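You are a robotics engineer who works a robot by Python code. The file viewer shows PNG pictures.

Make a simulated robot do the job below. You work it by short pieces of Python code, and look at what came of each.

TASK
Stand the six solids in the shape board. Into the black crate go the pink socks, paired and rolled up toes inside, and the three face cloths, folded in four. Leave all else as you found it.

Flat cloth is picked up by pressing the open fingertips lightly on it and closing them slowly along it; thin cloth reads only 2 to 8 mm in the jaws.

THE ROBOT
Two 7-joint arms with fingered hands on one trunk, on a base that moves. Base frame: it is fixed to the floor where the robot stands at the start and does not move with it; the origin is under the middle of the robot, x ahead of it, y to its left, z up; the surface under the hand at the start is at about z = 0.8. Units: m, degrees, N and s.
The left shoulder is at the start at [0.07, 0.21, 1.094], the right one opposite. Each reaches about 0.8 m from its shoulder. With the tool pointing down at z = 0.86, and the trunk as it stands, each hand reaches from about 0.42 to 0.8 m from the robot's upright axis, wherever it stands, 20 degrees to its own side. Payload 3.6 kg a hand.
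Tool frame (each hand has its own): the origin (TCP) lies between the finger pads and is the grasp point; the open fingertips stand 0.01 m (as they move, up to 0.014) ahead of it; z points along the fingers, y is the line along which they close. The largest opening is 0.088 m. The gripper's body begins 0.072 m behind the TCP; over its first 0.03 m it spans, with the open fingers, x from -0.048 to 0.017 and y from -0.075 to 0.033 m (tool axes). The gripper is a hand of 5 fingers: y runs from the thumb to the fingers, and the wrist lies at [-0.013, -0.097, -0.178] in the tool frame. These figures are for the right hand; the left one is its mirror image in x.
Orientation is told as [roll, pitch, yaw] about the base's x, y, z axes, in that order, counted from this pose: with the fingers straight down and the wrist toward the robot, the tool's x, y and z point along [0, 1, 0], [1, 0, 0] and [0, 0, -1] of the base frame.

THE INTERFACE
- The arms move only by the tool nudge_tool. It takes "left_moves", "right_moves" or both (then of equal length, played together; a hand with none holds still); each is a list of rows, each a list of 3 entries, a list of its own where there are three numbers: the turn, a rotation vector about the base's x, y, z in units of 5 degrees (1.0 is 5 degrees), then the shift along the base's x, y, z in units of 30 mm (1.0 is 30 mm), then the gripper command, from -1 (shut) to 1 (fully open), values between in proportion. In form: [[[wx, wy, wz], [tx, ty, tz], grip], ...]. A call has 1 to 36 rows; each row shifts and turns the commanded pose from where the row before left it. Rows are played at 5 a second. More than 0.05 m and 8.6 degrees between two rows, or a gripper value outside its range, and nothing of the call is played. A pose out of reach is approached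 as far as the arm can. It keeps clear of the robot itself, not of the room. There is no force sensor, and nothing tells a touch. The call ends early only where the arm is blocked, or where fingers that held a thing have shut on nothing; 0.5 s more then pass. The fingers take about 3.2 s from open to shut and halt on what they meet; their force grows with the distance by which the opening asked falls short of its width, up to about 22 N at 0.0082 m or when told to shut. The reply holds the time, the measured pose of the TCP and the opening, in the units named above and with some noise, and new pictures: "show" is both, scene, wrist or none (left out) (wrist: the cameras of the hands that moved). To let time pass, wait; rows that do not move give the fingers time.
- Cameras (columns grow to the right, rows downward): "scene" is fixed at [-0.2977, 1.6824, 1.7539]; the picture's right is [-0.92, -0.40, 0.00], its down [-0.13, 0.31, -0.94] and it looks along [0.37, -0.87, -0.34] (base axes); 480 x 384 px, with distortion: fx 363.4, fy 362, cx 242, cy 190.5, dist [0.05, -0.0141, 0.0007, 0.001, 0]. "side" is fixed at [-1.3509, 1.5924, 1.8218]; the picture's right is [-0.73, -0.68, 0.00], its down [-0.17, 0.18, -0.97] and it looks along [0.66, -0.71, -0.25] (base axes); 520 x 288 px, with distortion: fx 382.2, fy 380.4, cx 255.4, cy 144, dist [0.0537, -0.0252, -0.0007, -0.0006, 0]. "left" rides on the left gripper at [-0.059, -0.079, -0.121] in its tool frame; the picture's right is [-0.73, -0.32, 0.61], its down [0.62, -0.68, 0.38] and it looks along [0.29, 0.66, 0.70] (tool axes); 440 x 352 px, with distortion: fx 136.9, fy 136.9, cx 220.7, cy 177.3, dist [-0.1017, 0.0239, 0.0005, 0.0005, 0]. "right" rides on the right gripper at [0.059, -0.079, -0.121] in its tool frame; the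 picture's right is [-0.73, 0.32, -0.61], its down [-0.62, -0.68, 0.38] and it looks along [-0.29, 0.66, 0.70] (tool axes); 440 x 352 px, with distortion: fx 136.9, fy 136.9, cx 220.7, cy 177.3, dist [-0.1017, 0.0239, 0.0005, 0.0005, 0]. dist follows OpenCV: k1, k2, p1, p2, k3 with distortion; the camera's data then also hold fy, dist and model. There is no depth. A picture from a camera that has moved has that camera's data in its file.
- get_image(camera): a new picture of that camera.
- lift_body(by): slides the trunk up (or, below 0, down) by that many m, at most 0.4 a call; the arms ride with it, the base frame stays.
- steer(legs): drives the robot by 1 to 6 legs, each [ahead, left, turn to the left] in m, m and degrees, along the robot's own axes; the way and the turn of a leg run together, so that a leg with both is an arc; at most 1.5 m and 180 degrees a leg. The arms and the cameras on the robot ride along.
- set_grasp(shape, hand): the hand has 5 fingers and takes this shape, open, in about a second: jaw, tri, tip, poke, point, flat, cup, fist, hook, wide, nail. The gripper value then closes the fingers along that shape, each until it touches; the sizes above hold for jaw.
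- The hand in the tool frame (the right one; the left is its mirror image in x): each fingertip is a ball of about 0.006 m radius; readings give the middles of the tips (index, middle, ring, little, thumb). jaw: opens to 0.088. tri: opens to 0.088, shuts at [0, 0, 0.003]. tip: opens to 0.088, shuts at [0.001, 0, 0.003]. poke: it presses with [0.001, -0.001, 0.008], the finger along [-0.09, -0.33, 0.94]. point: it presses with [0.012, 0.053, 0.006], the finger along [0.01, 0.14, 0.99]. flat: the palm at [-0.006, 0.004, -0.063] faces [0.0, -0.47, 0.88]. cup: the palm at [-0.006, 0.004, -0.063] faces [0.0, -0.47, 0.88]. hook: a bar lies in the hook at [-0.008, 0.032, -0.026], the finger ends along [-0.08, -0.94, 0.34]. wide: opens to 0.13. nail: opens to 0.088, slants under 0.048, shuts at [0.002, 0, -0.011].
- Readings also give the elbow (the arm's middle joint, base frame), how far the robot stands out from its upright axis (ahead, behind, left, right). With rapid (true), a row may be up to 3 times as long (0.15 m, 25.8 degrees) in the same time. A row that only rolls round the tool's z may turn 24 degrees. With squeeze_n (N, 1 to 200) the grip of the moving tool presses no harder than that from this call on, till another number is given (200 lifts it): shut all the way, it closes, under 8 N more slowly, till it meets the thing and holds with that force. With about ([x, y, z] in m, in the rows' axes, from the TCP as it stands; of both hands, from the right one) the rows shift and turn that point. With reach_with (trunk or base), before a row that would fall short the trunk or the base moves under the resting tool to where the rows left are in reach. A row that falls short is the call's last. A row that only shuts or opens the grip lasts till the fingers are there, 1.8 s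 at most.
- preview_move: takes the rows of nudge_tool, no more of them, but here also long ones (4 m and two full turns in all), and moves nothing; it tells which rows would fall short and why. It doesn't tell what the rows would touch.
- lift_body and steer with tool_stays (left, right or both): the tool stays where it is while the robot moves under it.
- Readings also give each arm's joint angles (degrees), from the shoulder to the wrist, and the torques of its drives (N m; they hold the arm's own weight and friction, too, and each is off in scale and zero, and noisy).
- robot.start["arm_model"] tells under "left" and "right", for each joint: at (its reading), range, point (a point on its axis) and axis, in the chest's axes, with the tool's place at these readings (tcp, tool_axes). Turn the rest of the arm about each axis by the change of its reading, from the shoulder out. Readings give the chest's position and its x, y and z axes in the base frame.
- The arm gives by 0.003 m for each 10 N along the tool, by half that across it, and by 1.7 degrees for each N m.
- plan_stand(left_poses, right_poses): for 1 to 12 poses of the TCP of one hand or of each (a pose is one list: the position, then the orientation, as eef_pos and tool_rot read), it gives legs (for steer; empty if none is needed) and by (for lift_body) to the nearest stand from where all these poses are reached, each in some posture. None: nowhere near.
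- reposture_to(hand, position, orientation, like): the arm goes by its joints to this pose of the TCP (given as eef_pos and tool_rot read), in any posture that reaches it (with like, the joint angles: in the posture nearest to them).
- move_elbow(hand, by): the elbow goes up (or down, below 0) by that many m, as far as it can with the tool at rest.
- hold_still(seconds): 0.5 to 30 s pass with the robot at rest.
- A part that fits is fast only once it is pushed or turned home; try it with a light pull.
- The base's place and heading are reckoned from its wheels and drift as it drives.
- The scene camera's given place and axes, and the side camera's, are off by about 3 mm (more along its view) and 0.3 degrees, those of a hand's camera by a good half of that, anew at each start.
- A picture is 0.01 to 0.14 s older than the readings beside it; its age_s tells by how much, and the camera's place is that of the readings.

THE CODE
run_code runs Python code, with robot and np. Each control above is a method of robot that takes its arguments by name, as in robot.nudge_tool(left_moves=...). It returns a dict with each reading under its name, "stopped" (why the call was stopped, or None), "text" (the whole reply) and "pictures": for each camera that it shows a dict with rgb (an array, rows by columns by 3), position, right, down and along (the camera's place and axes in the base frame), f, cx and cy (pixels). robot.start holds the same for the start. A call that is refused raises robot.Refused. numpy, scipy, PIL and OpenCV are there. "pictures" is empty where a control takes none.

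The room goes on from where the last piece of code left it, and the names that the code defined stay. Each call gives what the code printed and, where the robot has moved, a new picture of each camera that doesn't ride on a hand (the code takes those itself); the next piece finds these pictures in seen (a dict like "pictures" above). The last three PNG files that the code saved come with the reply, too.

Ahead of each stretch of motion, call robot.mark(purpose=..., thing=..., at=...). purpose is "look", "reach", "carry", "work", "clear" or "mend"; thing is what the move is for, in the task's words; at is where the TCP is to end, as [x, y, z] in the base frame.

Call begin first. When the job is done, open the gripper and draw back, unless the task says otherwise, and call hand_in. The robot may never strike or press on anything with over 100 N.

Request:
begin()

```text
The code runs in /workdir/runs/start0.
time_s: 0.0
left_eef_pos: [0.3348, 0.4198, 0.9594]
left_tool_rot: [-0.1, 0.0, 0.0]
left_finger_gap: 0.0876
left_shape: jaw
left_fingertips: [[-0.0048, 0.0491, 0.0017], [0.0089, 0.0496, 0.0034], [0.023, 0.0501, 0.0007], [0.0355, 0.0481, -0.0162], [0.0003, -0.0498, 0.001]]
left_joint angles: [34.7, 134.0, -50.2, 135.7, 99.2, -25.7, 19.2]
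left_joint torques: [1.01, 6.14, 4.07, -2.42, -0.15, 0.58, 0.02]
left_elbow: [-0.027, 0.447, 1.266]
right_eef_pos: [0.4681, 0.0738, 1.0321]
right_tool_rot: [0.0, 0.1, 0.0]
right_finger_gap: 0.0876
right_shape: jaw
right_fingertips: [[0.0048, 0.0498, 0.0026], [-0.009, 0.0499, 0.0032], [-0.023, 0.0503, 0.0007], [-0.0364, 0.048, -0.0166], [0.0001, -0.0506, 0.0019]]
right_joint angles: [134.2, 5.0, -112.9, 102.5, -87.5, 66.7, -84.4]
right_joint torques: [9.6, 3.16, 4.85, -3.45, -0.4, -0.05, -0.05]
right_elbow: [0.299, -0.21, 1.3]
trunk travel left (down, up): [-0.63, 0.31]
robot x, y, heading: [-0.0016, 0.0011, -0.1]
stands out: [0.53, 0.27, 0.52, 0.28]
chest position: [0.0018, 0.0018, 1.0936]
chest axes: [[1.0, 0.0, -0.0016], [0.0, 1.0, -0.0016], [0.0016, 0.0016, 1.0]]
at 0 s; pictures: scene, side
```

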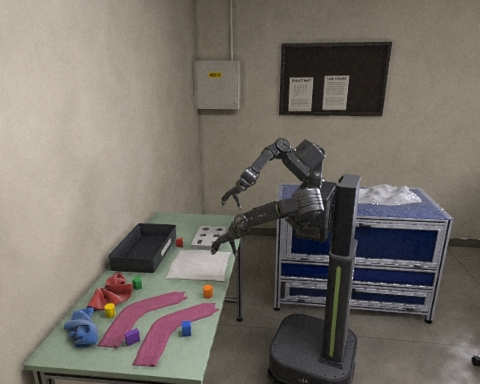

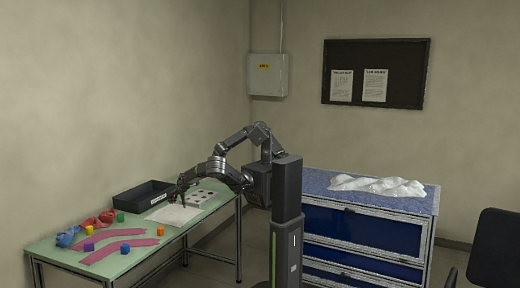

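```python
from PIL import Image
import cv2, json
print(robot.start.keys())
print(robot.start['text'][:3000])
print(robot.start['arm_model'])
P={}
for c in ['scene','side','left','right']:
    r=robot.get_image(camera=c)
    P[c]=r['pictures'][c]
    print(c,{k:v for k,v in P[c].items() if k!='rgb'})
def save(p,name,s=3,crop=None):
    im=p['rgb'] if isinstance(p,dict) else p
    if crop: im=im[crop[1]:crop[3],crop[0]:crop[2]]
    Image.fromarray(cv2.resize(im,None,fx=s,fy=s,interpolation=cv2.INTER_CUBIC)).save(name)
save(P['scene'],'scene.png',5,(10,195,270,384))
save(P['left'],'left.png',3)
save(P['right'],'right.png',3)
```

```text
dict_keys(['stopped', 'text', 'time_s', 'left_eef_pos', 'left_tool_rot', 'left_finger_gap', 'left_shape', 'left_fingertips', 'left_joint angles', 'left_joint torques', 'left_elbow', 'right_eef_pos', 'right_tool_rot', 'right_finger_gap', 'right_shape', 'right_fingertips', 'right_joint angles', 'right_joint torques', 'right_elbow', 'trunk travel left (down, up)', 'robot x, y, heading', 'stands out', 'chest position', 'chest axes', 'pictures', 'arm_model'])
time_s: 0.0
left_eef_pos: [0.3348, 0.4198, 0.9594]
left_tool_rot: [-0.1, 0.0, 0.0]
left_finger_gap: 0.0876
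left_shape: jaw
left_fingertips: [[-0.0048, 0.0491, 0.0017], [0.0089, 0.0496, 0.0034], [0.023, 0.0501, 0.0007], [0.0355, 0.0481, -0.0162], [0.0003, -0.0498, 0.001]]
left_joint angles: [34.7, 134.0, -50.2, 135.7, 99.2, -25.7, 19.2]
left_joint torques: [1.01, 6.14, 4.07, -2.42, -0.15, 0.58, 0.02]
left_elbow: [-0.027, 0.447, 1.266]
right_eef_pos: [0.4681, 0.0738, 1.0321]
right_tool_rot: [0.0, 0.1, 0.0]
right_finger_gap: 0.0876
right_shape: jaw
right_fingertips: [[0.0048, 0.0498, 0.0026], [-0.009, 0.0499, 0.0032], [-0.023, 0.0503, 0.0007], [-0.0364, 0.048, -0.0166], [0.0001, -0.0506, 0.0019]]
right_joint angles: [134.2, 5.0, -112.9, 102.5, -87.5, 66.7, -84.4]
right_joint torques: [9.6, 3.16, 4.85, -3.45, -0.4, -0.05, -0.05]
right_elbow: [0.299, -0.21, 1.3]
trunk travel left (down, up): [-0.63, 0.31]
robot x, y, heading: [-0.0016, 0.0011, -0.1]
stands out: [0.53, 0.27, 0.52, 0.28]
chest position: [0.0018, 0.0018, 1.0936]
chest axes: [[1.0, 0.0, -0.0016], [0.0, 1.0, -0.0016], [0.0016, 0.0016, 1.0]]
{'left': {'at': [34.67, 133.96, -50.21, 135.7, 99.24, -25.72, 19.2], 'range': [[-66.0, 170.0], [-23.0, 147.0], [-147.0, 147.0], [2.0, 144.0], [-164.0, 164.0], [-81.0, 81.0], [-172.0, 172.0]], 'point': [[0.0682, 0.1406, 0.0005], [0.0682, 0.2085, 0.0006], [0.0318, 0.2747, 0.0532], [-0.0287, 0.4446, 0.1733], [0.0619, 0.4571, 0.1392], [0.2343, 0.429, 0.046], [0.2676, 0.429, 0.0021]], 'axis': [[0.0, -1.0, -0.0016], [0.8215, -0.0009, 0.5701], [0.3958, -0.7189, -0.5715], [-0.3686, 0.4456, -0.8158], [-0.8707, 0.1419, 0.4709], [-0.2622, -0.944, -0.2003], [-0.6039, -0.0014, 0.7971]], 'slides': [False, False, False, False, False, False, False], 'tcp': [0.3317, 0.4167, -0.1316], 'tool_axes': [[0.0001, 1.0, 0.0018], [1.0, -0.0001, 0.0026], [0.0026, 0.0018, -1.0]]}, 'right': {'at': [134.16, 4.98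, -112.95, 102.52, -87.5, 66.71, -84.35], 'range': [[-66.0, 170.0], [-23.0, 147.0], [-147.0, 147.0], [2.0, 144.0], [-164.0, 164.0], [-81.0, 81.0], [-172.0, 172.0]], 'point': [[0.0682, -0.1441, 0.0], [0.0682, -0.2121, -0.0001], [0.1339, -0.2202, 0.0639], [0.2967, -0.2123, 0.2067], [0.3346, -0.1238, 0.1908], [0.3677, 0.0574, 0.118], [0.4008, 0.0575, 0.0741]], 'axis': [[0.0, -1.0, -0.0016], [0.6978, 0.0012, -0.7163], [0.7136, -0.088, 0.695], [-0.6183, 0.3873, 0.6839], [0.1668, 0.915, -0.3674], [-0.7943, -0.0961, -0.5999], [0.6025, 0.0019, -0.7981]], 'slides': [False, False, False, False, False, False, False], 'tcp': [0.4647, 0.0705, -0.0597], 'tool_axes': [[0.0007, 1.0, 0.003], [1.0, -0.0007, 0.0009], [0.0009, 0.003, -1.0]]}}
scene {'position': array([-0.2977,  1.6824,  1.7539]), 'right': array([-0.9186, -0.3952,  0.    ]), 'down': array([-0.1328,  0.3086, -0.9419]), 'along': array([ 0.3723, -0.8652, -0.3359]), 'f': 363.4, 'cx': 242.0, 'cy': 190.5, 'fy': 362.0, 'dist': array([ 0.05  , -0.0141,  0.0007,  0.001 ,  0.    ]), 'model': 'radial', 'age_s': 0.092}
side {'position': array([-1.3509,  1.5924,  1.8218]), 'right': array([-0.7302, -0.6832,  0.    ]), 'down': array([-0.1678,  0.1793, -0.9694]), 'along': array([ 0.6623, -0.7079, -0.2456]), 'f': 382.2, 'cx': 255.4, 'cy': 144.0, 'fy': 380.4, 'dist': array([ 0.0537, -0.0252, -0.0007, -0.0006,  0.    ]), 'model': 'radial', 'age_s': 0.116}
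left {'position': array([0.2559, 0.3605, 1.081 ]), 'right': array([-0.3227, -0.7262, -0.607 ]), 'down': array([-0.6805,  0.6237, -0.3845]), 'along': array([ 0.6579,  0.2889, -0.6955]), 'f': 136.9, 'cx': 220.7, 'cy': 177.3, 'fy': 136.9, 'dist': array([-0.1017,  0.0239,  0.0005,  0.0005,  0.    ]), 'model': 'radial', 'age_s': 0.033}
right {'position': array([0.3888, 0.1316, 1.1538]), 'right': array([ 0.3223, -0.7266,  0.6067]), 'down': array([-0.6824, -0.6225, -0.3831]), 'along': array([ 0.6561, -0.2905, -0.6966]), 'f': 136.9, 'cx': 220.7, 'cy': 177.3, 'fy': 136.9, 'dist': array([-0.1017,  0.0239,  0.0005,  0.0005,  0.    ]), 'model': 'radial', 'age_s': 0.024}
at 0 s; pictures: scene.png, left.png, right.png
```

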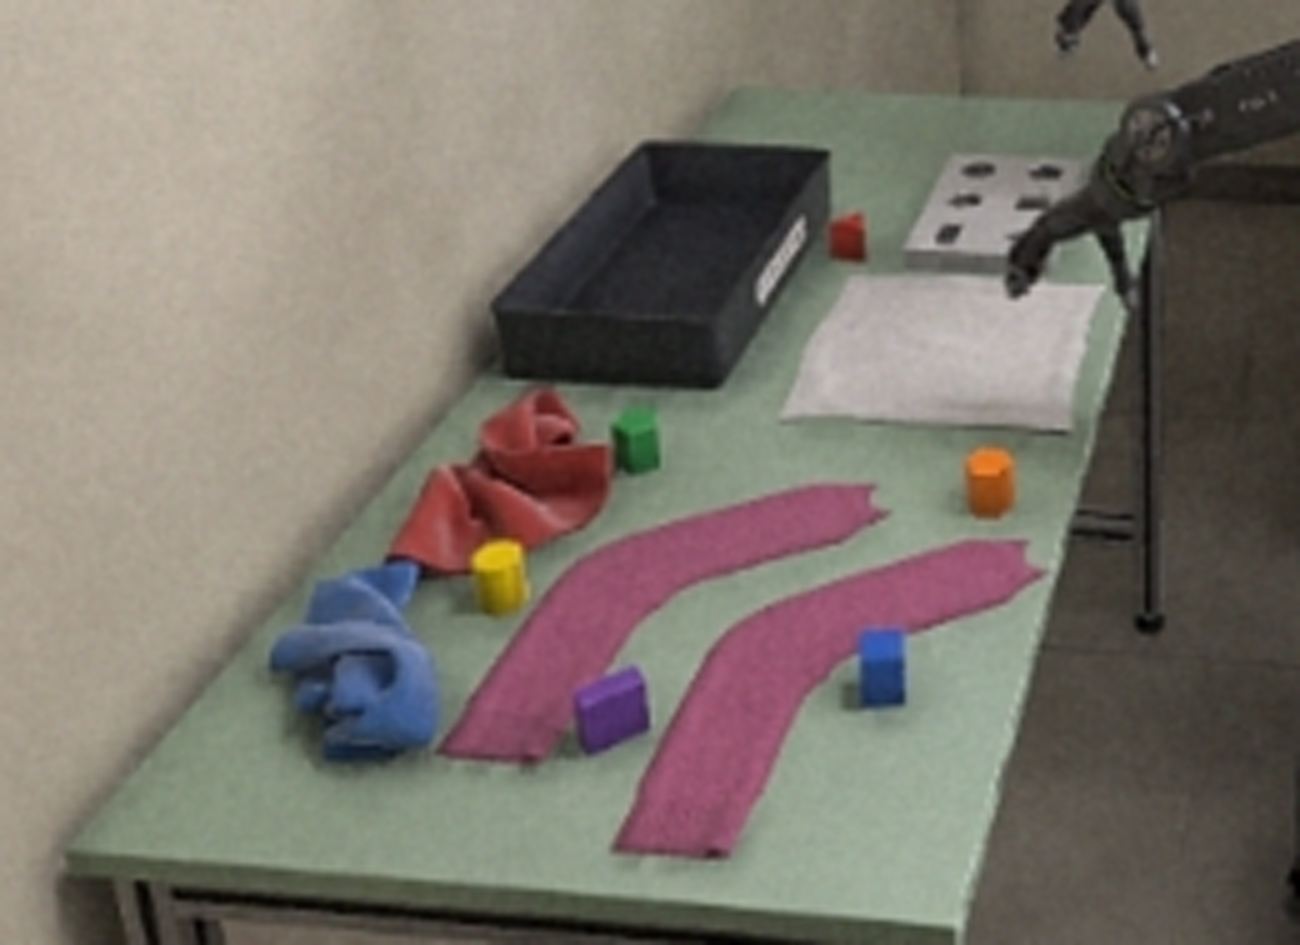

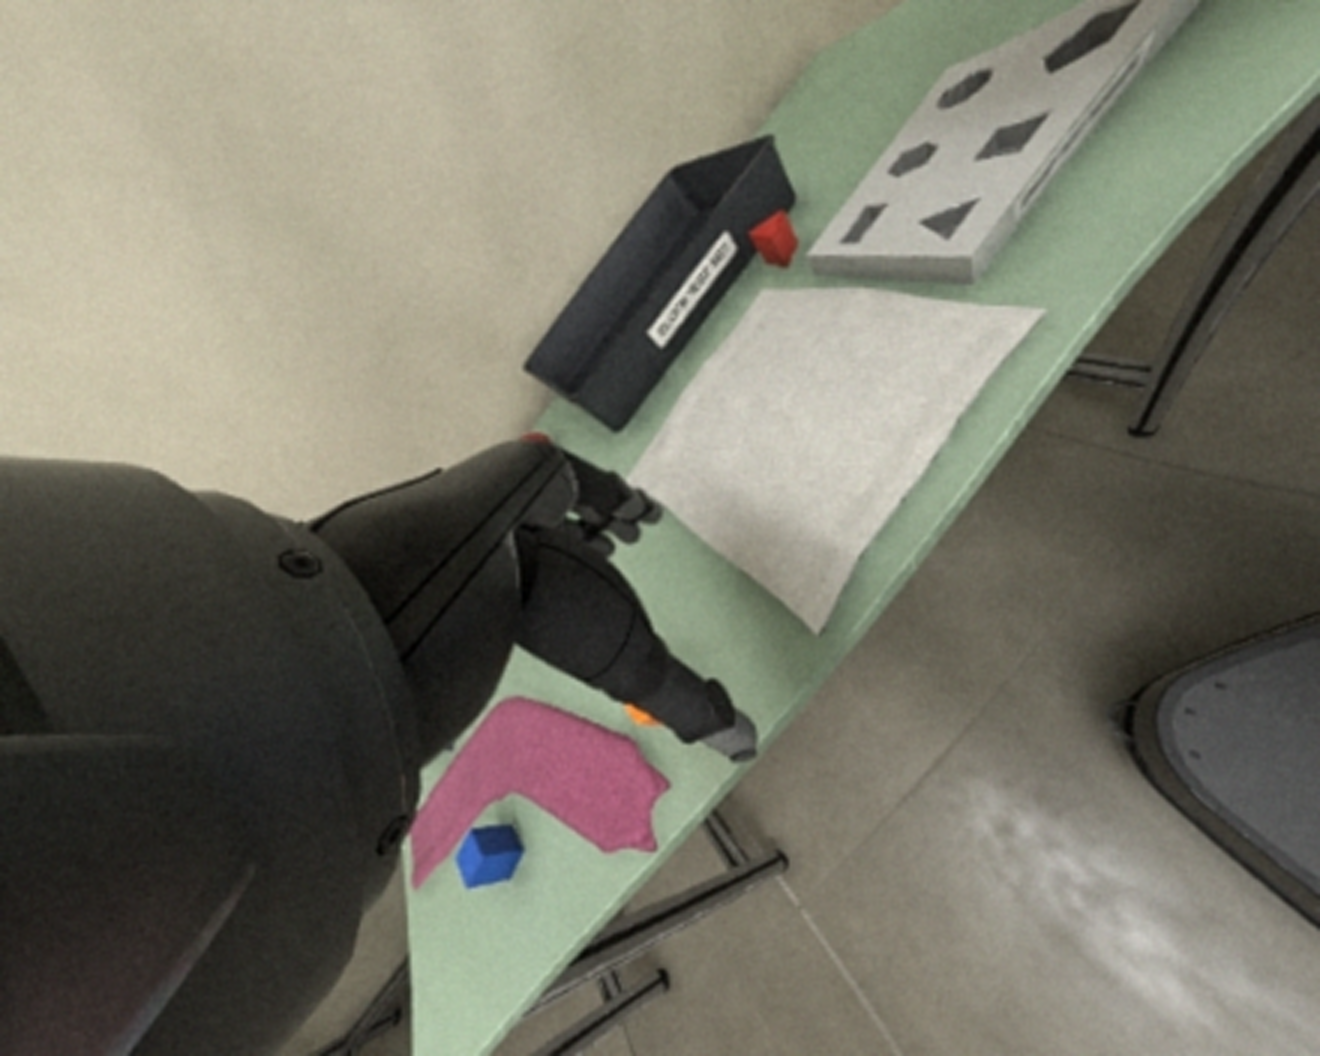

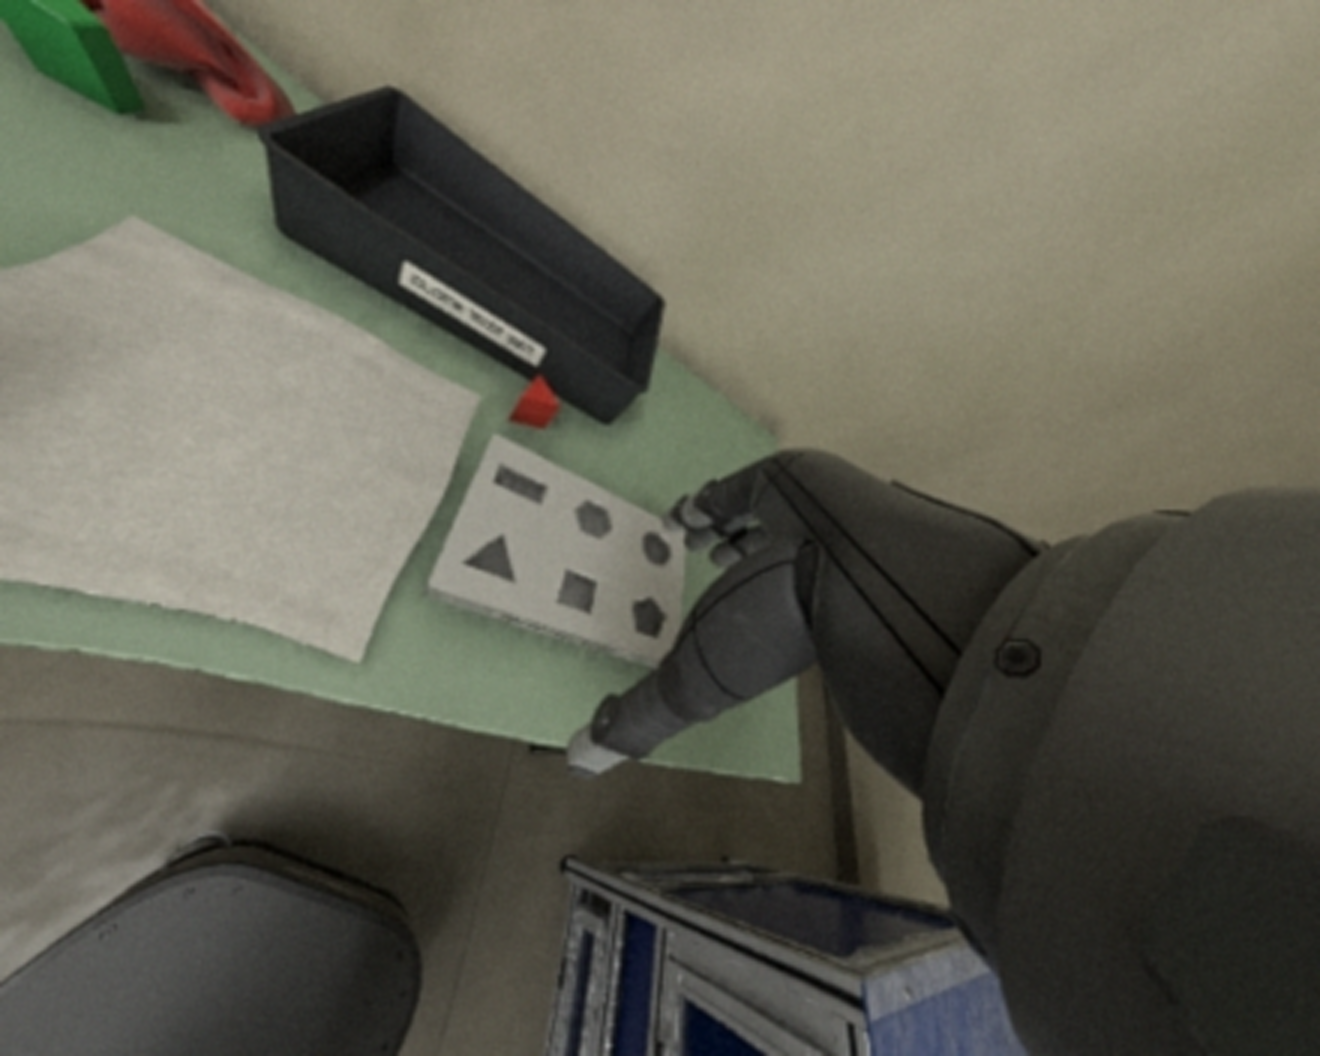

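```python
import numpy as np, cv2, time
from scipy.spatial.transform import Rotation as Rot
np.set_printoptions(precision=4,suppress=True,linewidth=150)
def grab(c,n=6):
    ims=[];ps=[]
    for i in range(n):
        p=robot.get_image(camera=c)['pictures'][c]; ims.append(p['rgb'].astype(np.float32)); ps.append(p)
    p=dict(ps[-1]); p['f32']=np.mean(ims,0); p['rgb']=np.clip(p['f32']+.5,0,255).astype(np.uint8)
    for k in ['position','right','down','along']:
        p[k]=np.mean([q[k] for q in ps],0)
    return p
def camR(p):
    R=np.array([p['right'],p['down'],p['along']],float)
    u,s,vt=np.linalg.svd(R); return u@vt
def proj(p,X):
    X=np.asarray(X,float); sh=X.shape[:-1]; X=X.reshape(-1,3)
    c=(X-p['position'])@camR(p).T
    z=c[:,2]; x=c[:,0]/z; y=c[:,1]/z
    k1,k2,p1,p2,k3=p['dist']; r2=x*x+y*y
    d=1+k1*r2+k2*r2*r2+k3*r2**3
    xd=x*d+2*p1*x*y+p2*(r2+2*x*x); yd=y*d+p1*(r2+2*y*y)+2*p2*x*y
    uv=np.stack([p['f']*xd+p['cx'],p['fy']*yd+p['cy']],-1)
    uv[z<=0.005]=-1e4
    return uv.reshape(sh+(2,))
def ray(p,uv):
    uv=np.asarray(uv,float); sh=uv.shape[:-1]; uv=uv.reshape(-1,2)
    xd=(uv[:,0]-p['cx'])/p['f']; yd=(uv[:,1]-p['cy'])/p['fy']
    k1,k2,p1,p2,k3=p['dist']; x=xd.copy(); y=yd.copy()
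    for i in range(60):
        r2=x*x+y*y; d=1+k1*r2+k2*r2*r2+k3*r2**3
        xe=x*d+2*p1*x*y+p2*(r2+2*x*x); ye=y*d+p1*(r2+2*y*y)+2*p2*x*y
        x+=0.6*(xd-xe); y+=0.6*(yd-ye)
    d=np.stack([x,y,np.ones_like(x)],-1)@camR(p)
    d/=np.linalg.norm(d,axis=1,keepdims=True)
    return d.reshape(sh+(3,))
def onz(p,uv,z):
    d=ray(p,uv); t=(z-p['position'][2])/d[...,2]
    return p['position']+d*t[...,None]
def tri(obs):
    A=np.zeros((3,3));b=np.zeros(3)
    for p,uv in obs:
        d=ray(p,uv); M=np.eye(3)-np.outer(d,d); A+=M; b+=M@p['position']
    X=np.linalg.solve(A,b)
    return X,[np.round(proj(p,X)-np.array(uv),1) for p,uv in obs]
def ortho(p,z,xr,yr,res=0.001,grid=0.05,name=None,gain=1.0):
    # picture: up = +x, left = +y
    xs=np.arange(xr[1],xr[0],-res); ys=np.arange(yr[1],yr[0],-res)
    XX,YY=np.meshgrid(xs,ys,indexing='ij')
    uv=proj(p,np.stack([XX,YY,np.full_like(XX,z)],-1)).astype(np.float32)
    im=cv2.remap(p['rgb'],uv[...,0],uv[...,1],cv2.INTER_CUBIC,borderValue=0)
    if gain!=1: im=np.clip(im.astype(float)*gain,0,255).astype(np.uint8)
    im=np.ascontiguousarray(im)
    if grid:
        ov=im.copy()
        for x in np.arange(np.ceil(xr[0]/grid)*grid,xr[1],grid):
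            r=int(round((xr[1]-x)/res)); cv2.line(ov,(0,r),(im.shape[1],r),(255,255,255),1)
        for y in np.arange(np.ceil(yr[0]/grid)*grid,yr[1],grid):
            c=int(round((yr[1]-y)/res)); cv2.line(ov,(c,0),(c,im.shape[0]),(255,255,255),1)
        im=cv2.addWeighted(ov,0.25,im,0.75,0)
        for x in np.arange(np.ceil(xr[0]/grid)*grid,xr[1],grid):
            r=int(round((xr[1]-x)/res)); cv2.putText(im,'%.2f'%x,(2,r+4),0,0.42,(255,255,0),1,cv2.LINE_AA)
        for y in np.arange(np.ceil(yr[0]/grid)*grid,yr[1],grid):
            c=int(round((yr[1]-y)/res)); cv2.putText(im,'%.2f'%y,(c-16,12),0,0.42,(255,255,0),1,cv2.LINE_AA)
    if name: Image.fromarray(im).save(name)
    return im
P0={c:grab(c,10) for c in ['scene','side','left','right']}
ortho(P0['scene'],0.8,(0.2,1.0),(-0.7,1.0),0.001,0.1,'o_scene.png')
ortho(P0['right'],0.8,(0.2,1.0),(-0.7,1.0),0.001,0.1,'o_right.png')
ortho(P0['left'],0.8,(0.2,1.0),(-0.7,1.0),0.001,0.1,'o_left.png');
```

```text
at 0 s; pictures: o_scene.png, o_right.png, o_left.png
```

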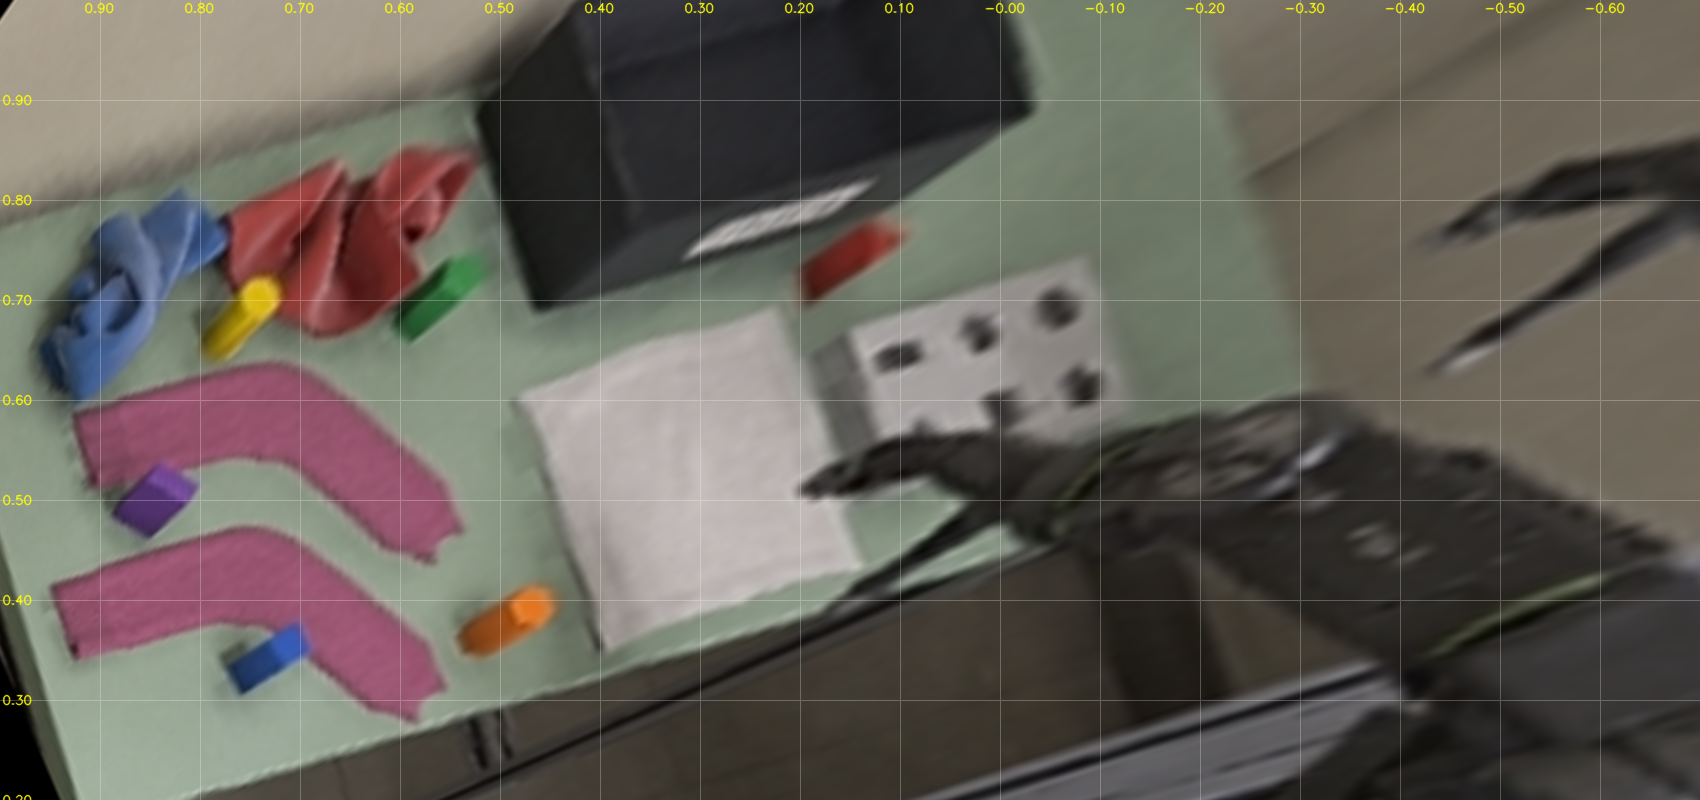

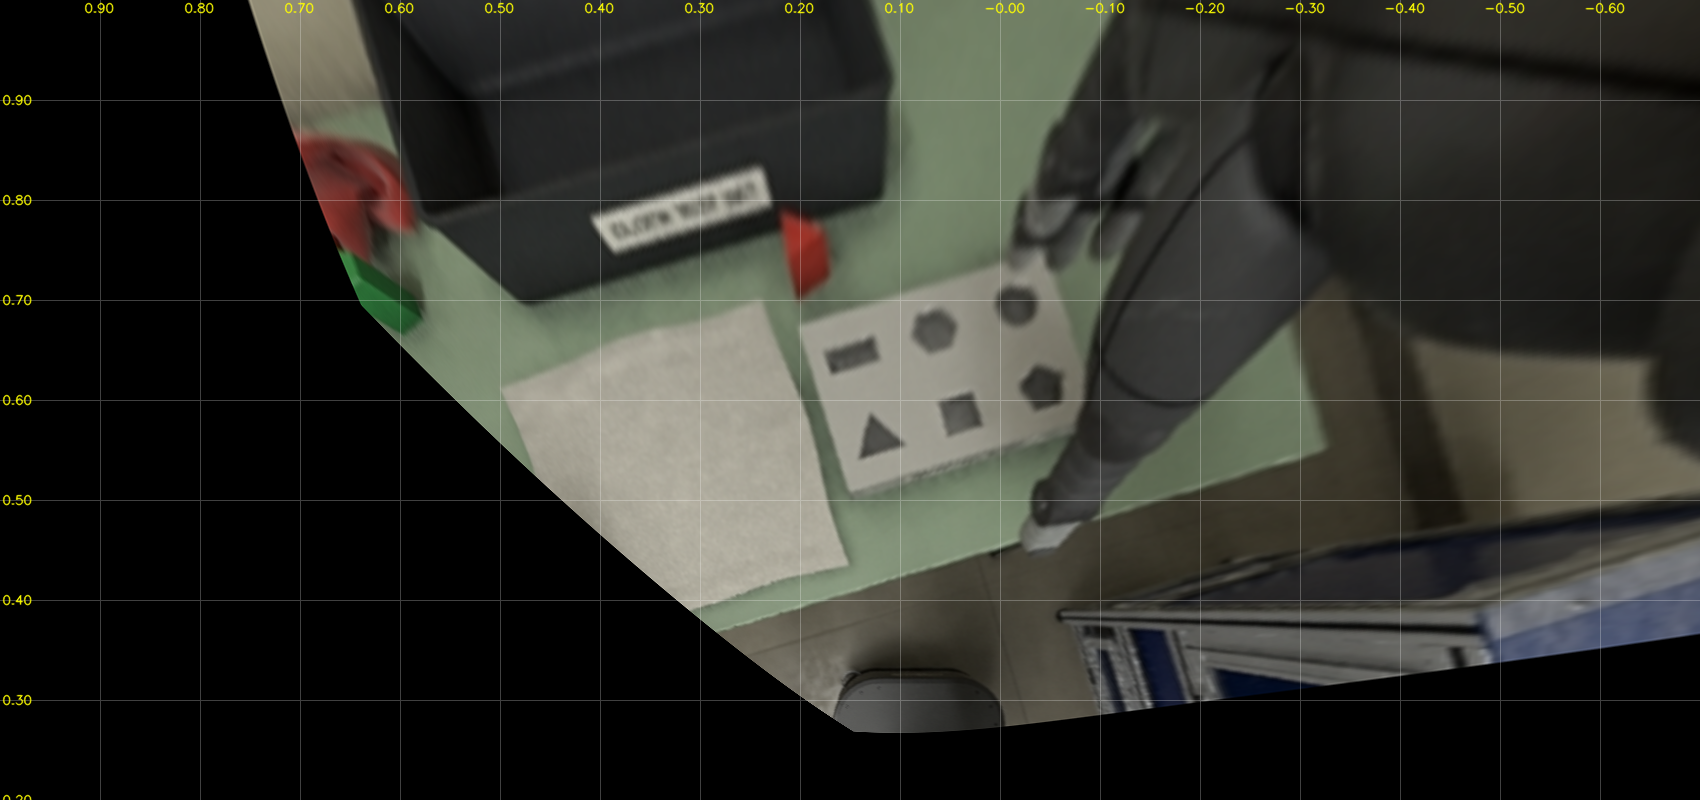

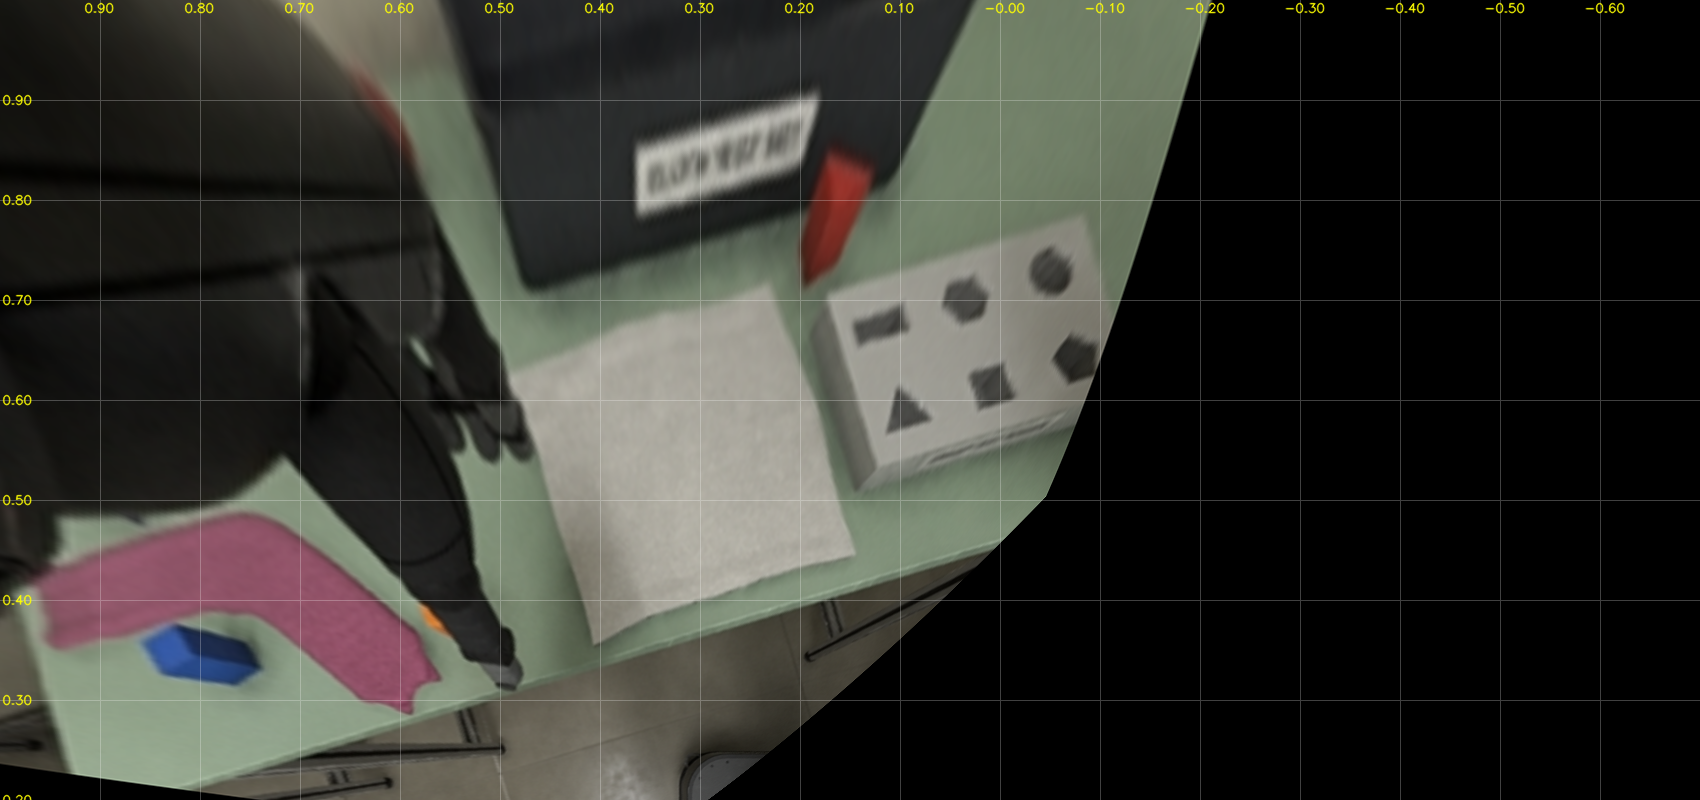

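```python
def zoom(p,name,crop,s=8,step=10,gain=1.0,marks=None,gamma=1.0):
    x0,y0,x1,y1=crop
    im=p['rgb']
    M=np.array([[s,0,-(x0)*s],[0,s,-(y0)*s]],float)
    out=cv2.warpAffine(im,M,((x1-x0)*s,(y1-y0)*s),flags=cv2.INTER_CUBIC)
    if gain!=1 or gamma!=1: out=np.clip(255*(out/255.*gain)**gamma,0,255).astype(np.uint8)
    for x in range(-(-x0//step)*step,x1,step):
        cv2.line(out,((x-x0)*s,0),((x-x0)*s,8),(255,255,0),1); cv2.putText(out,str(x),((x-x0)*s-12,20),0,0.4,(255,255,0),1,cv2.LINE_AA)
    for y in range(-(-y0//step)*step,y1,step):
        cv2.line(out,(0,(y-y0)*s),(8,(y-y0)*s),(255,255,0),1); cv2.putText(out,str(y),(10,(y-y0)*s+4),0,0.4,(255,255,0),1,cv2.LINE_AA)
    if marks is not None:
        for m in marks:
            m=np.atleast_2d(m)
            uv=(proj(p,m)-[x0,y0])*s
            if len(uv)==1: cv2.drawMarker(out,tuple(int(round(a)) for a in uv[0]),(0,255,255),0,10,1)
            else: cv2.polylines(out,[np.round(uv*16).astype(np.int32)],False,(0,255,255),1,cv2.LINE_AA,4)
    if name: Image.fromarray(out).save(name)
    return out
zoom(P0['scene'],'a.png',(50,215,250,375),8)
zoom(P0['left'],'b.png',(190,0,410,230),6)
zoom(P0['right'],'c.png',(20,50,280,280),6);
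```

```text
at 0 s; pictures: a.png, b.png, c.png
```

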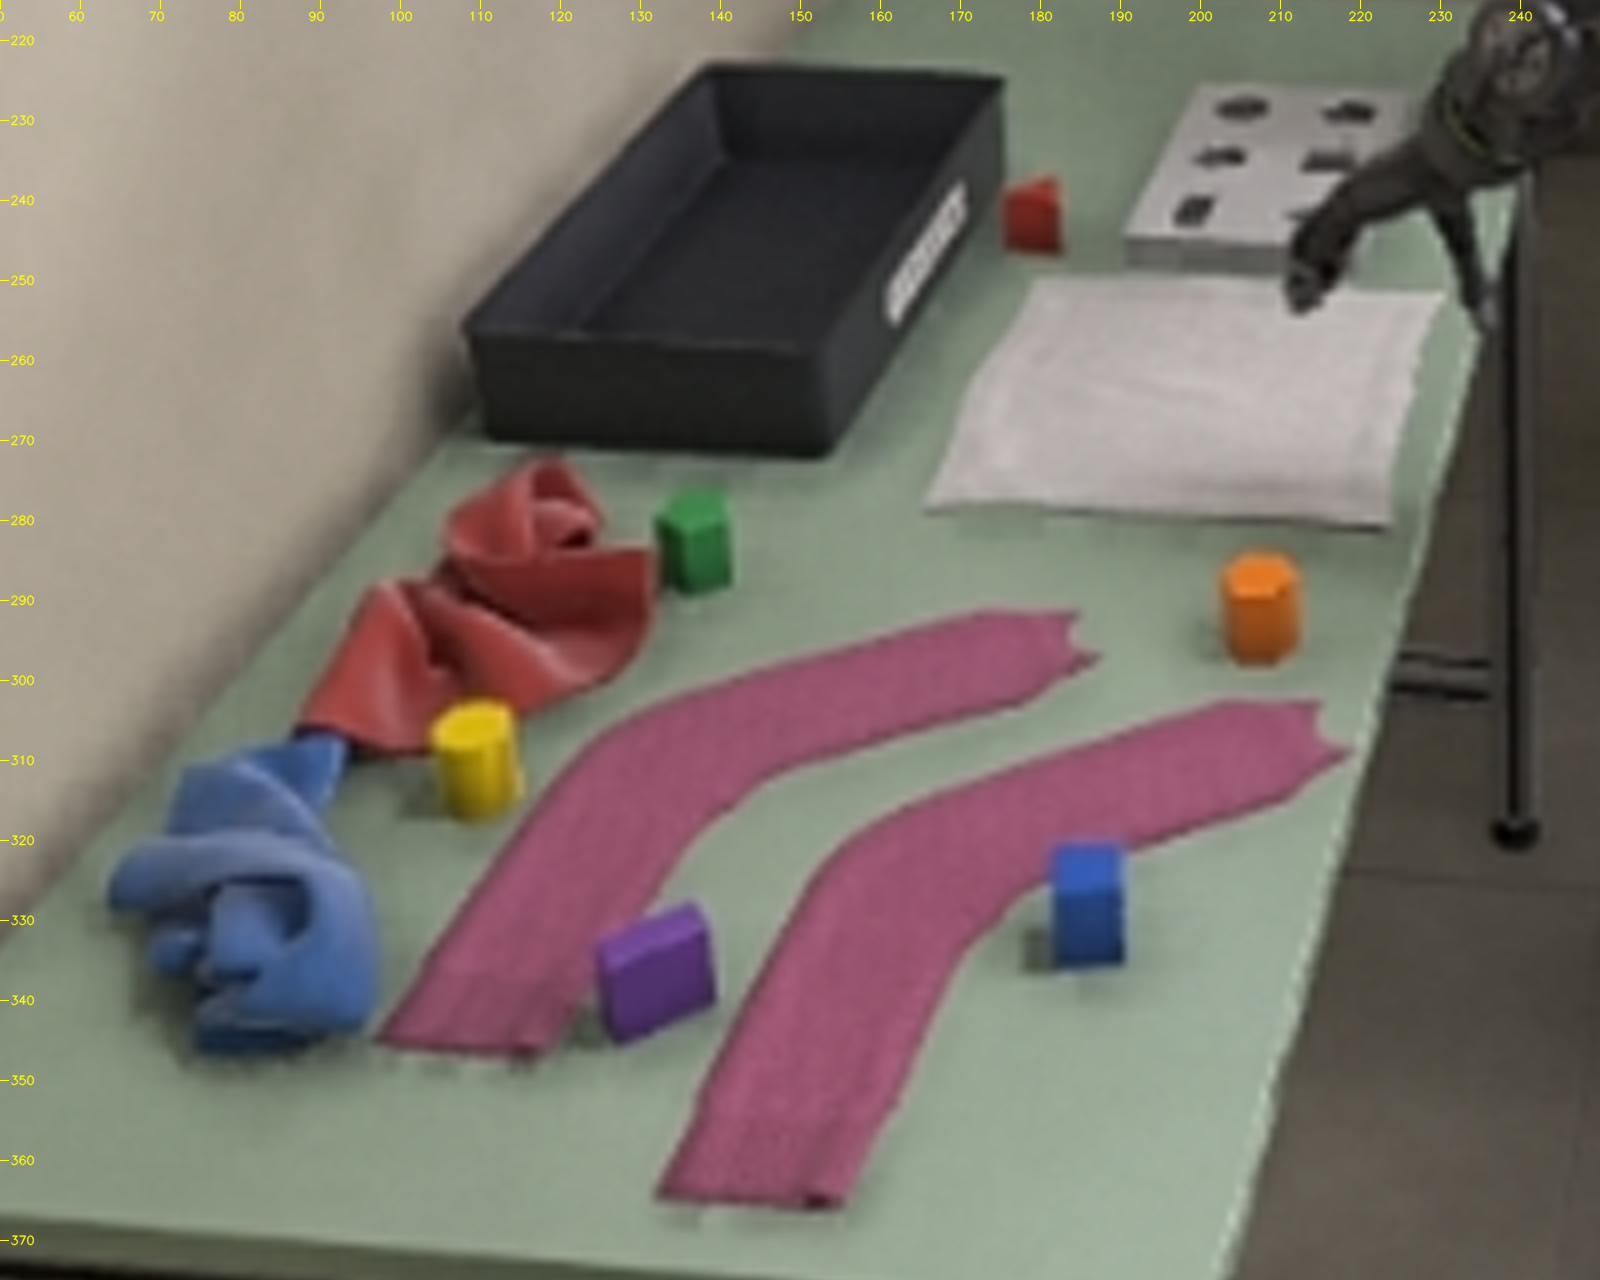

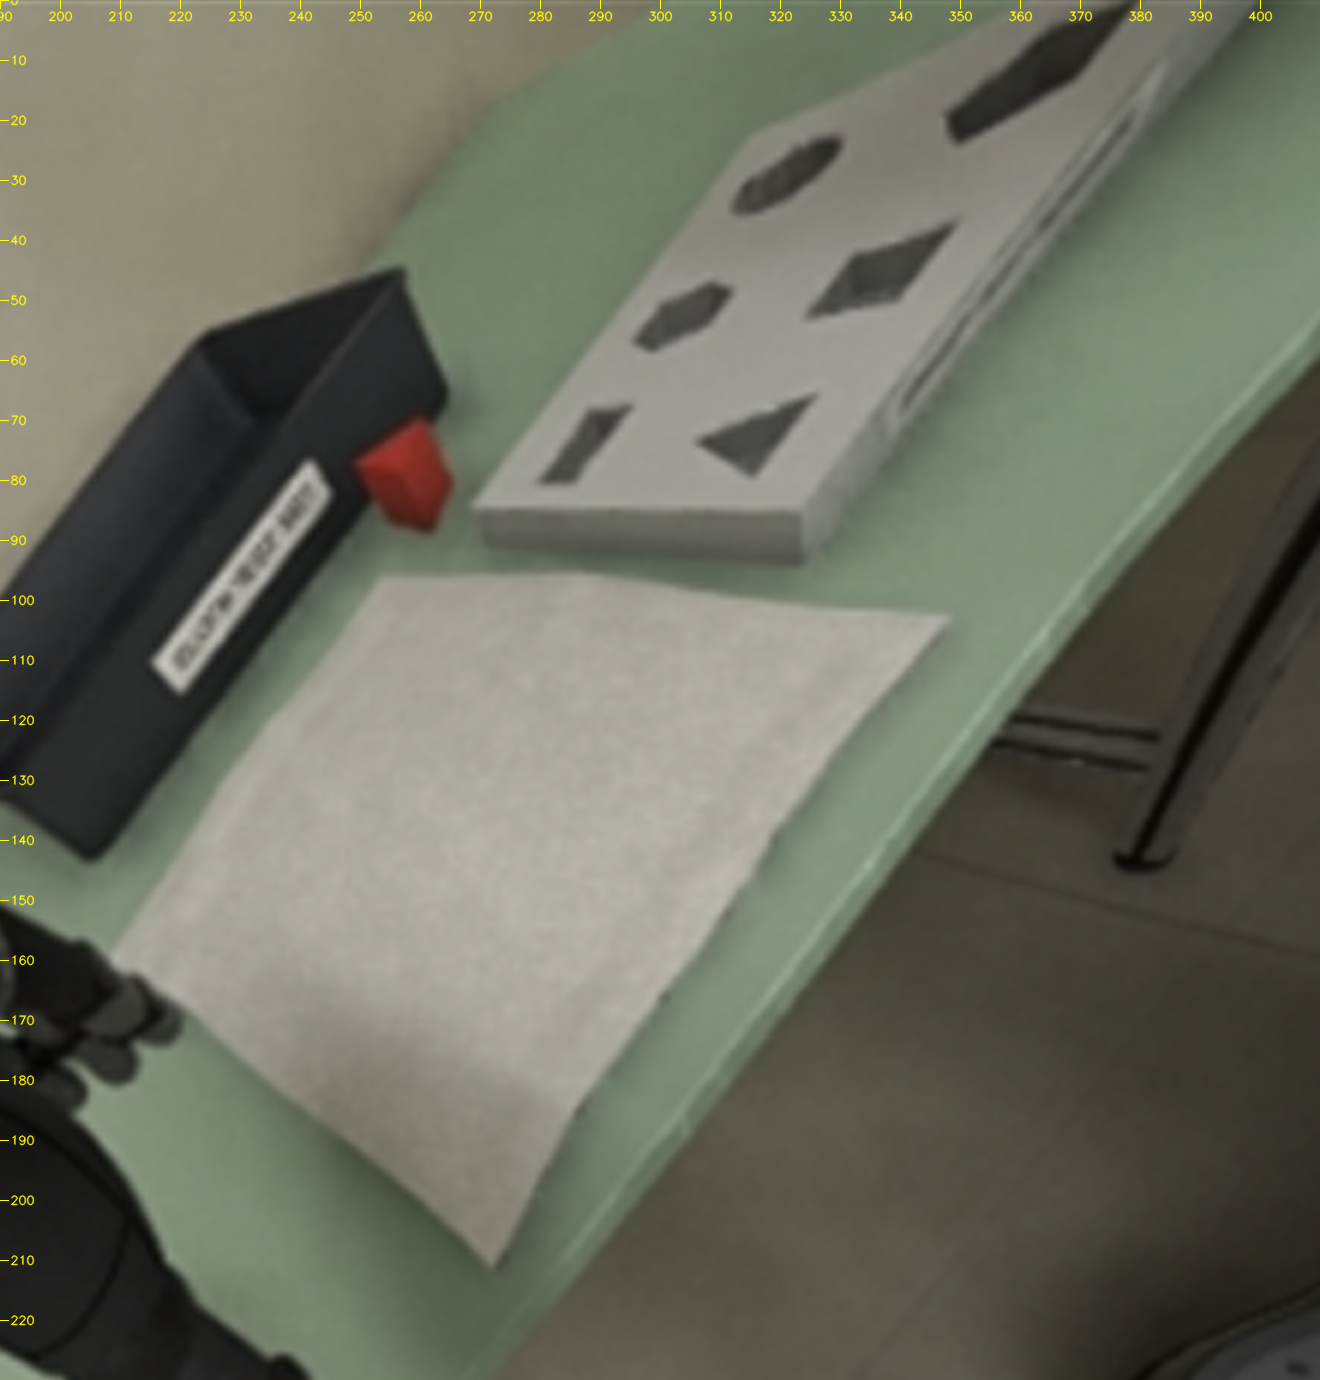

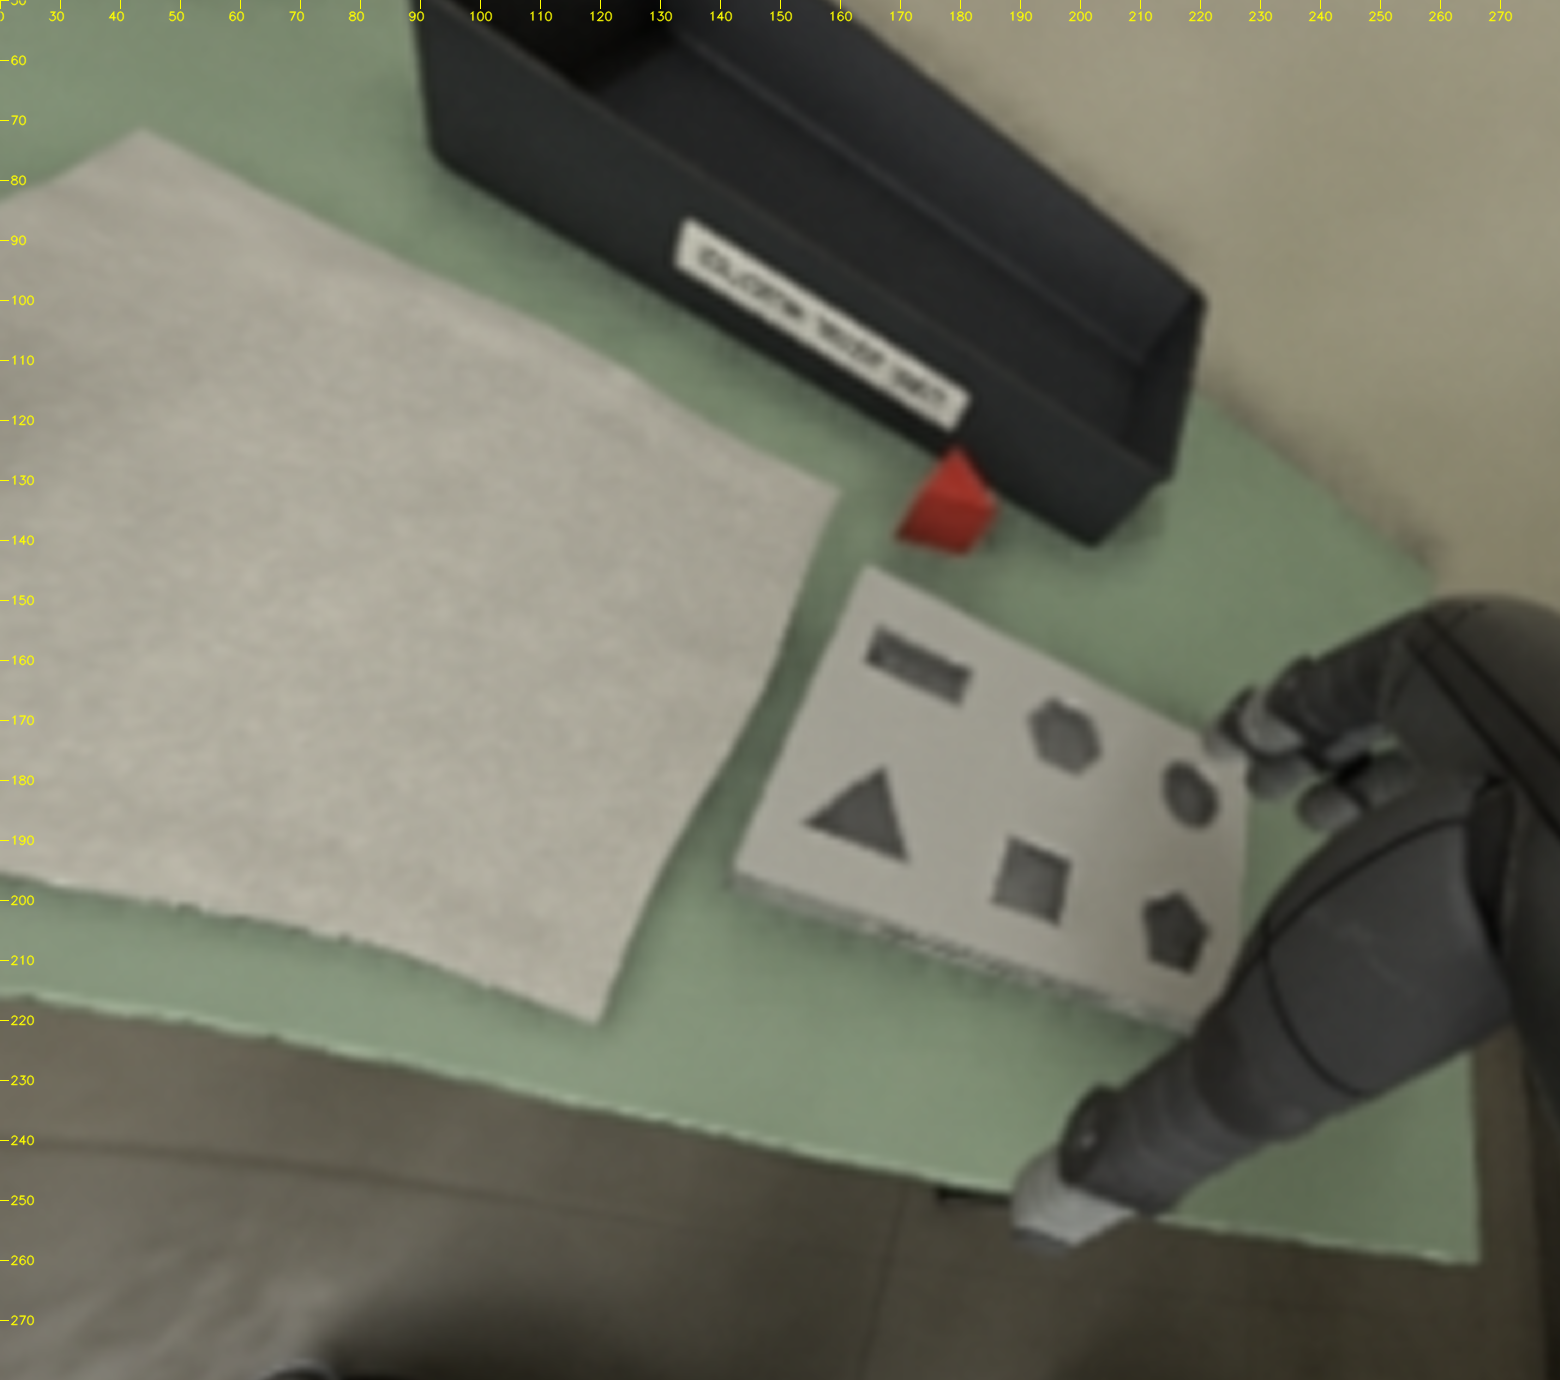

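```python
S,Lc,Rc=P0['scene'],P0['left'],P0['right']
def zs(x,y): return (50+x/8,215+y/8)
def zl(x,y): return (190+x/6,y/6)
def zr(x,y): return (20+x/6,50+y/6)
pts={
'cloth far right':[(S,zs(1032,279)),(Lc,zl(381,575)),(Rc,zr(843,489))],
'cloth near right':[(S,zs(1447,293)),(Lc,zl(953,617)),(Rc,zr(598,1026))],
'cloth far left':[(S,zs(922,512)),(Rc,zr(141,127))],
'cloth near left':[(S,zs(1391,525)),(Lc,zl(495,1273))],
'board top far left':[(S,zs(1124,235)),(Lc,zl(470,507)),(Rc,zr(867,562))],
'board top near left':[(Lc,zl(803,512)),(Rc,zr(733,866))],
'board bot near left':[(Lc,zl(803,566)),(Rc,zr(735,890))],
'rect':[(S,zs(1194,210)),(Lc,zl(585,445)),(Rc,zr(918,666))],
'hex':[(S,zs(1220,157)),(Lc,zl(683,317)),(Rc,zr(1065,736))],
'circ':[(S,zs(1242,108)),(Lc,zl(787,176)),(Rc,zr(1190,795))],
'sq':[(S,zs(1329,160)),(Lc,zl(878,272)),(Rc,zr(1032,881))],
'crate top near right':[(S,zs(1005,77)),(Lc,zl(404,266)),(Rc,zr(1172,478))],
'crate top far right':[(S,zs(706,63)),(Lc,zl(203,335)),(Rc,zr(1208,298))],
'crate bot near left':[(S,zs(828,459)),(Lc,zl(92,863)),(Rc,zr(432,160))],
}
for k,o in pts.items():
    print(k,*tri(o), tri(o[-2:])[0])
```

```text
cloth far right [0.6924 0.2369 0.8099] [array([-0.6, -0.9]), array([1.1, 0.9]), array([-0.6,  0. ])] [0.6941 0.2366 0.8124]
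cloth near right [0.4325 0.1505 0.8087] [array([-1.3, -0.4]), array([3.5, 0.7]), array([-0.6,  0.4])] [0.4357 0.1514 0.8101]
cloth far left [0.6036 0.4921 0.805 ] [array([-0.7, -0.6]), array([-1.3,  1.5])] [0.6036 0.4921 0.805 ]
cloth near left [0.3462 0.4047 0.8083] [array([-0.8, -0.4]), array([1.6, 1.5])] [0.3462 0.4047 0.8083]
board top far left [0.6455 0.1968 0.8328] [array([-0.7, -0.9]), array([1.1, 0.8]), array([-0.9,  0.4])] [0.6485 0.1965 0.8345]
board top near left [0.499  0.1498 0.8318] [array([0.4, 0. ]), array([ 0. , -0.3])] [0.499  0.1498 0.8318]
board bot near left [0.5033 0.146  0.8024] [array([1.3, 0. ]), array([ 0.1, -1.1])] [0.5033 0.146  0.8024]
rect [0.6193 0.1481 0.832 ] [array([-0.6, -0.7]), array([1.2, 0.7]), array([-0.7,  0.2])] [0.6218 0.1478 0.8332]
hex [0.6408 0.0738 0.8332] [array([-0.7, -0.6]), array([1.4, 0.2]), array([-0.8,  0.2])] [0.6453 0.0727 0.8326]
circ [0.6631 0.0004 0.8346] [array([-0.6, -0.5]), array([ 1.5, -0.1]), array([-0.7,  0. ])] [ 0.6678 -0.0016  0.8336]
sq [0.5663 0.0503 0.8337] [array([-0.6, -0.4]), array([1.7, 0.2]), array([-0.5, -0. ])] [0.5684 0.0502 0.8345]
crate top near right [0.7866 0.1149 0.8875] [array([-0.5, -0.8]), array([1. , 0.2]), array([-1.,  0.])] [0.7947 0.113  0.8863]
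crate top far right [0.9959 0.1739 0.8842] [array([-0.1, -0.5]), array([0.5, 0.4]), array([-0.3, -0.2])] [0.9985 0.1733 0.8849]
crate bot near left [0.6858 0.4684 0.8086] [array([-0.7, -1. ]), array([1.4, 0.9]), array([-0.9, -0.7])] [0.6876 0.468  0.8111]
at 0 s; pictures: none, as the robot has not moved
```

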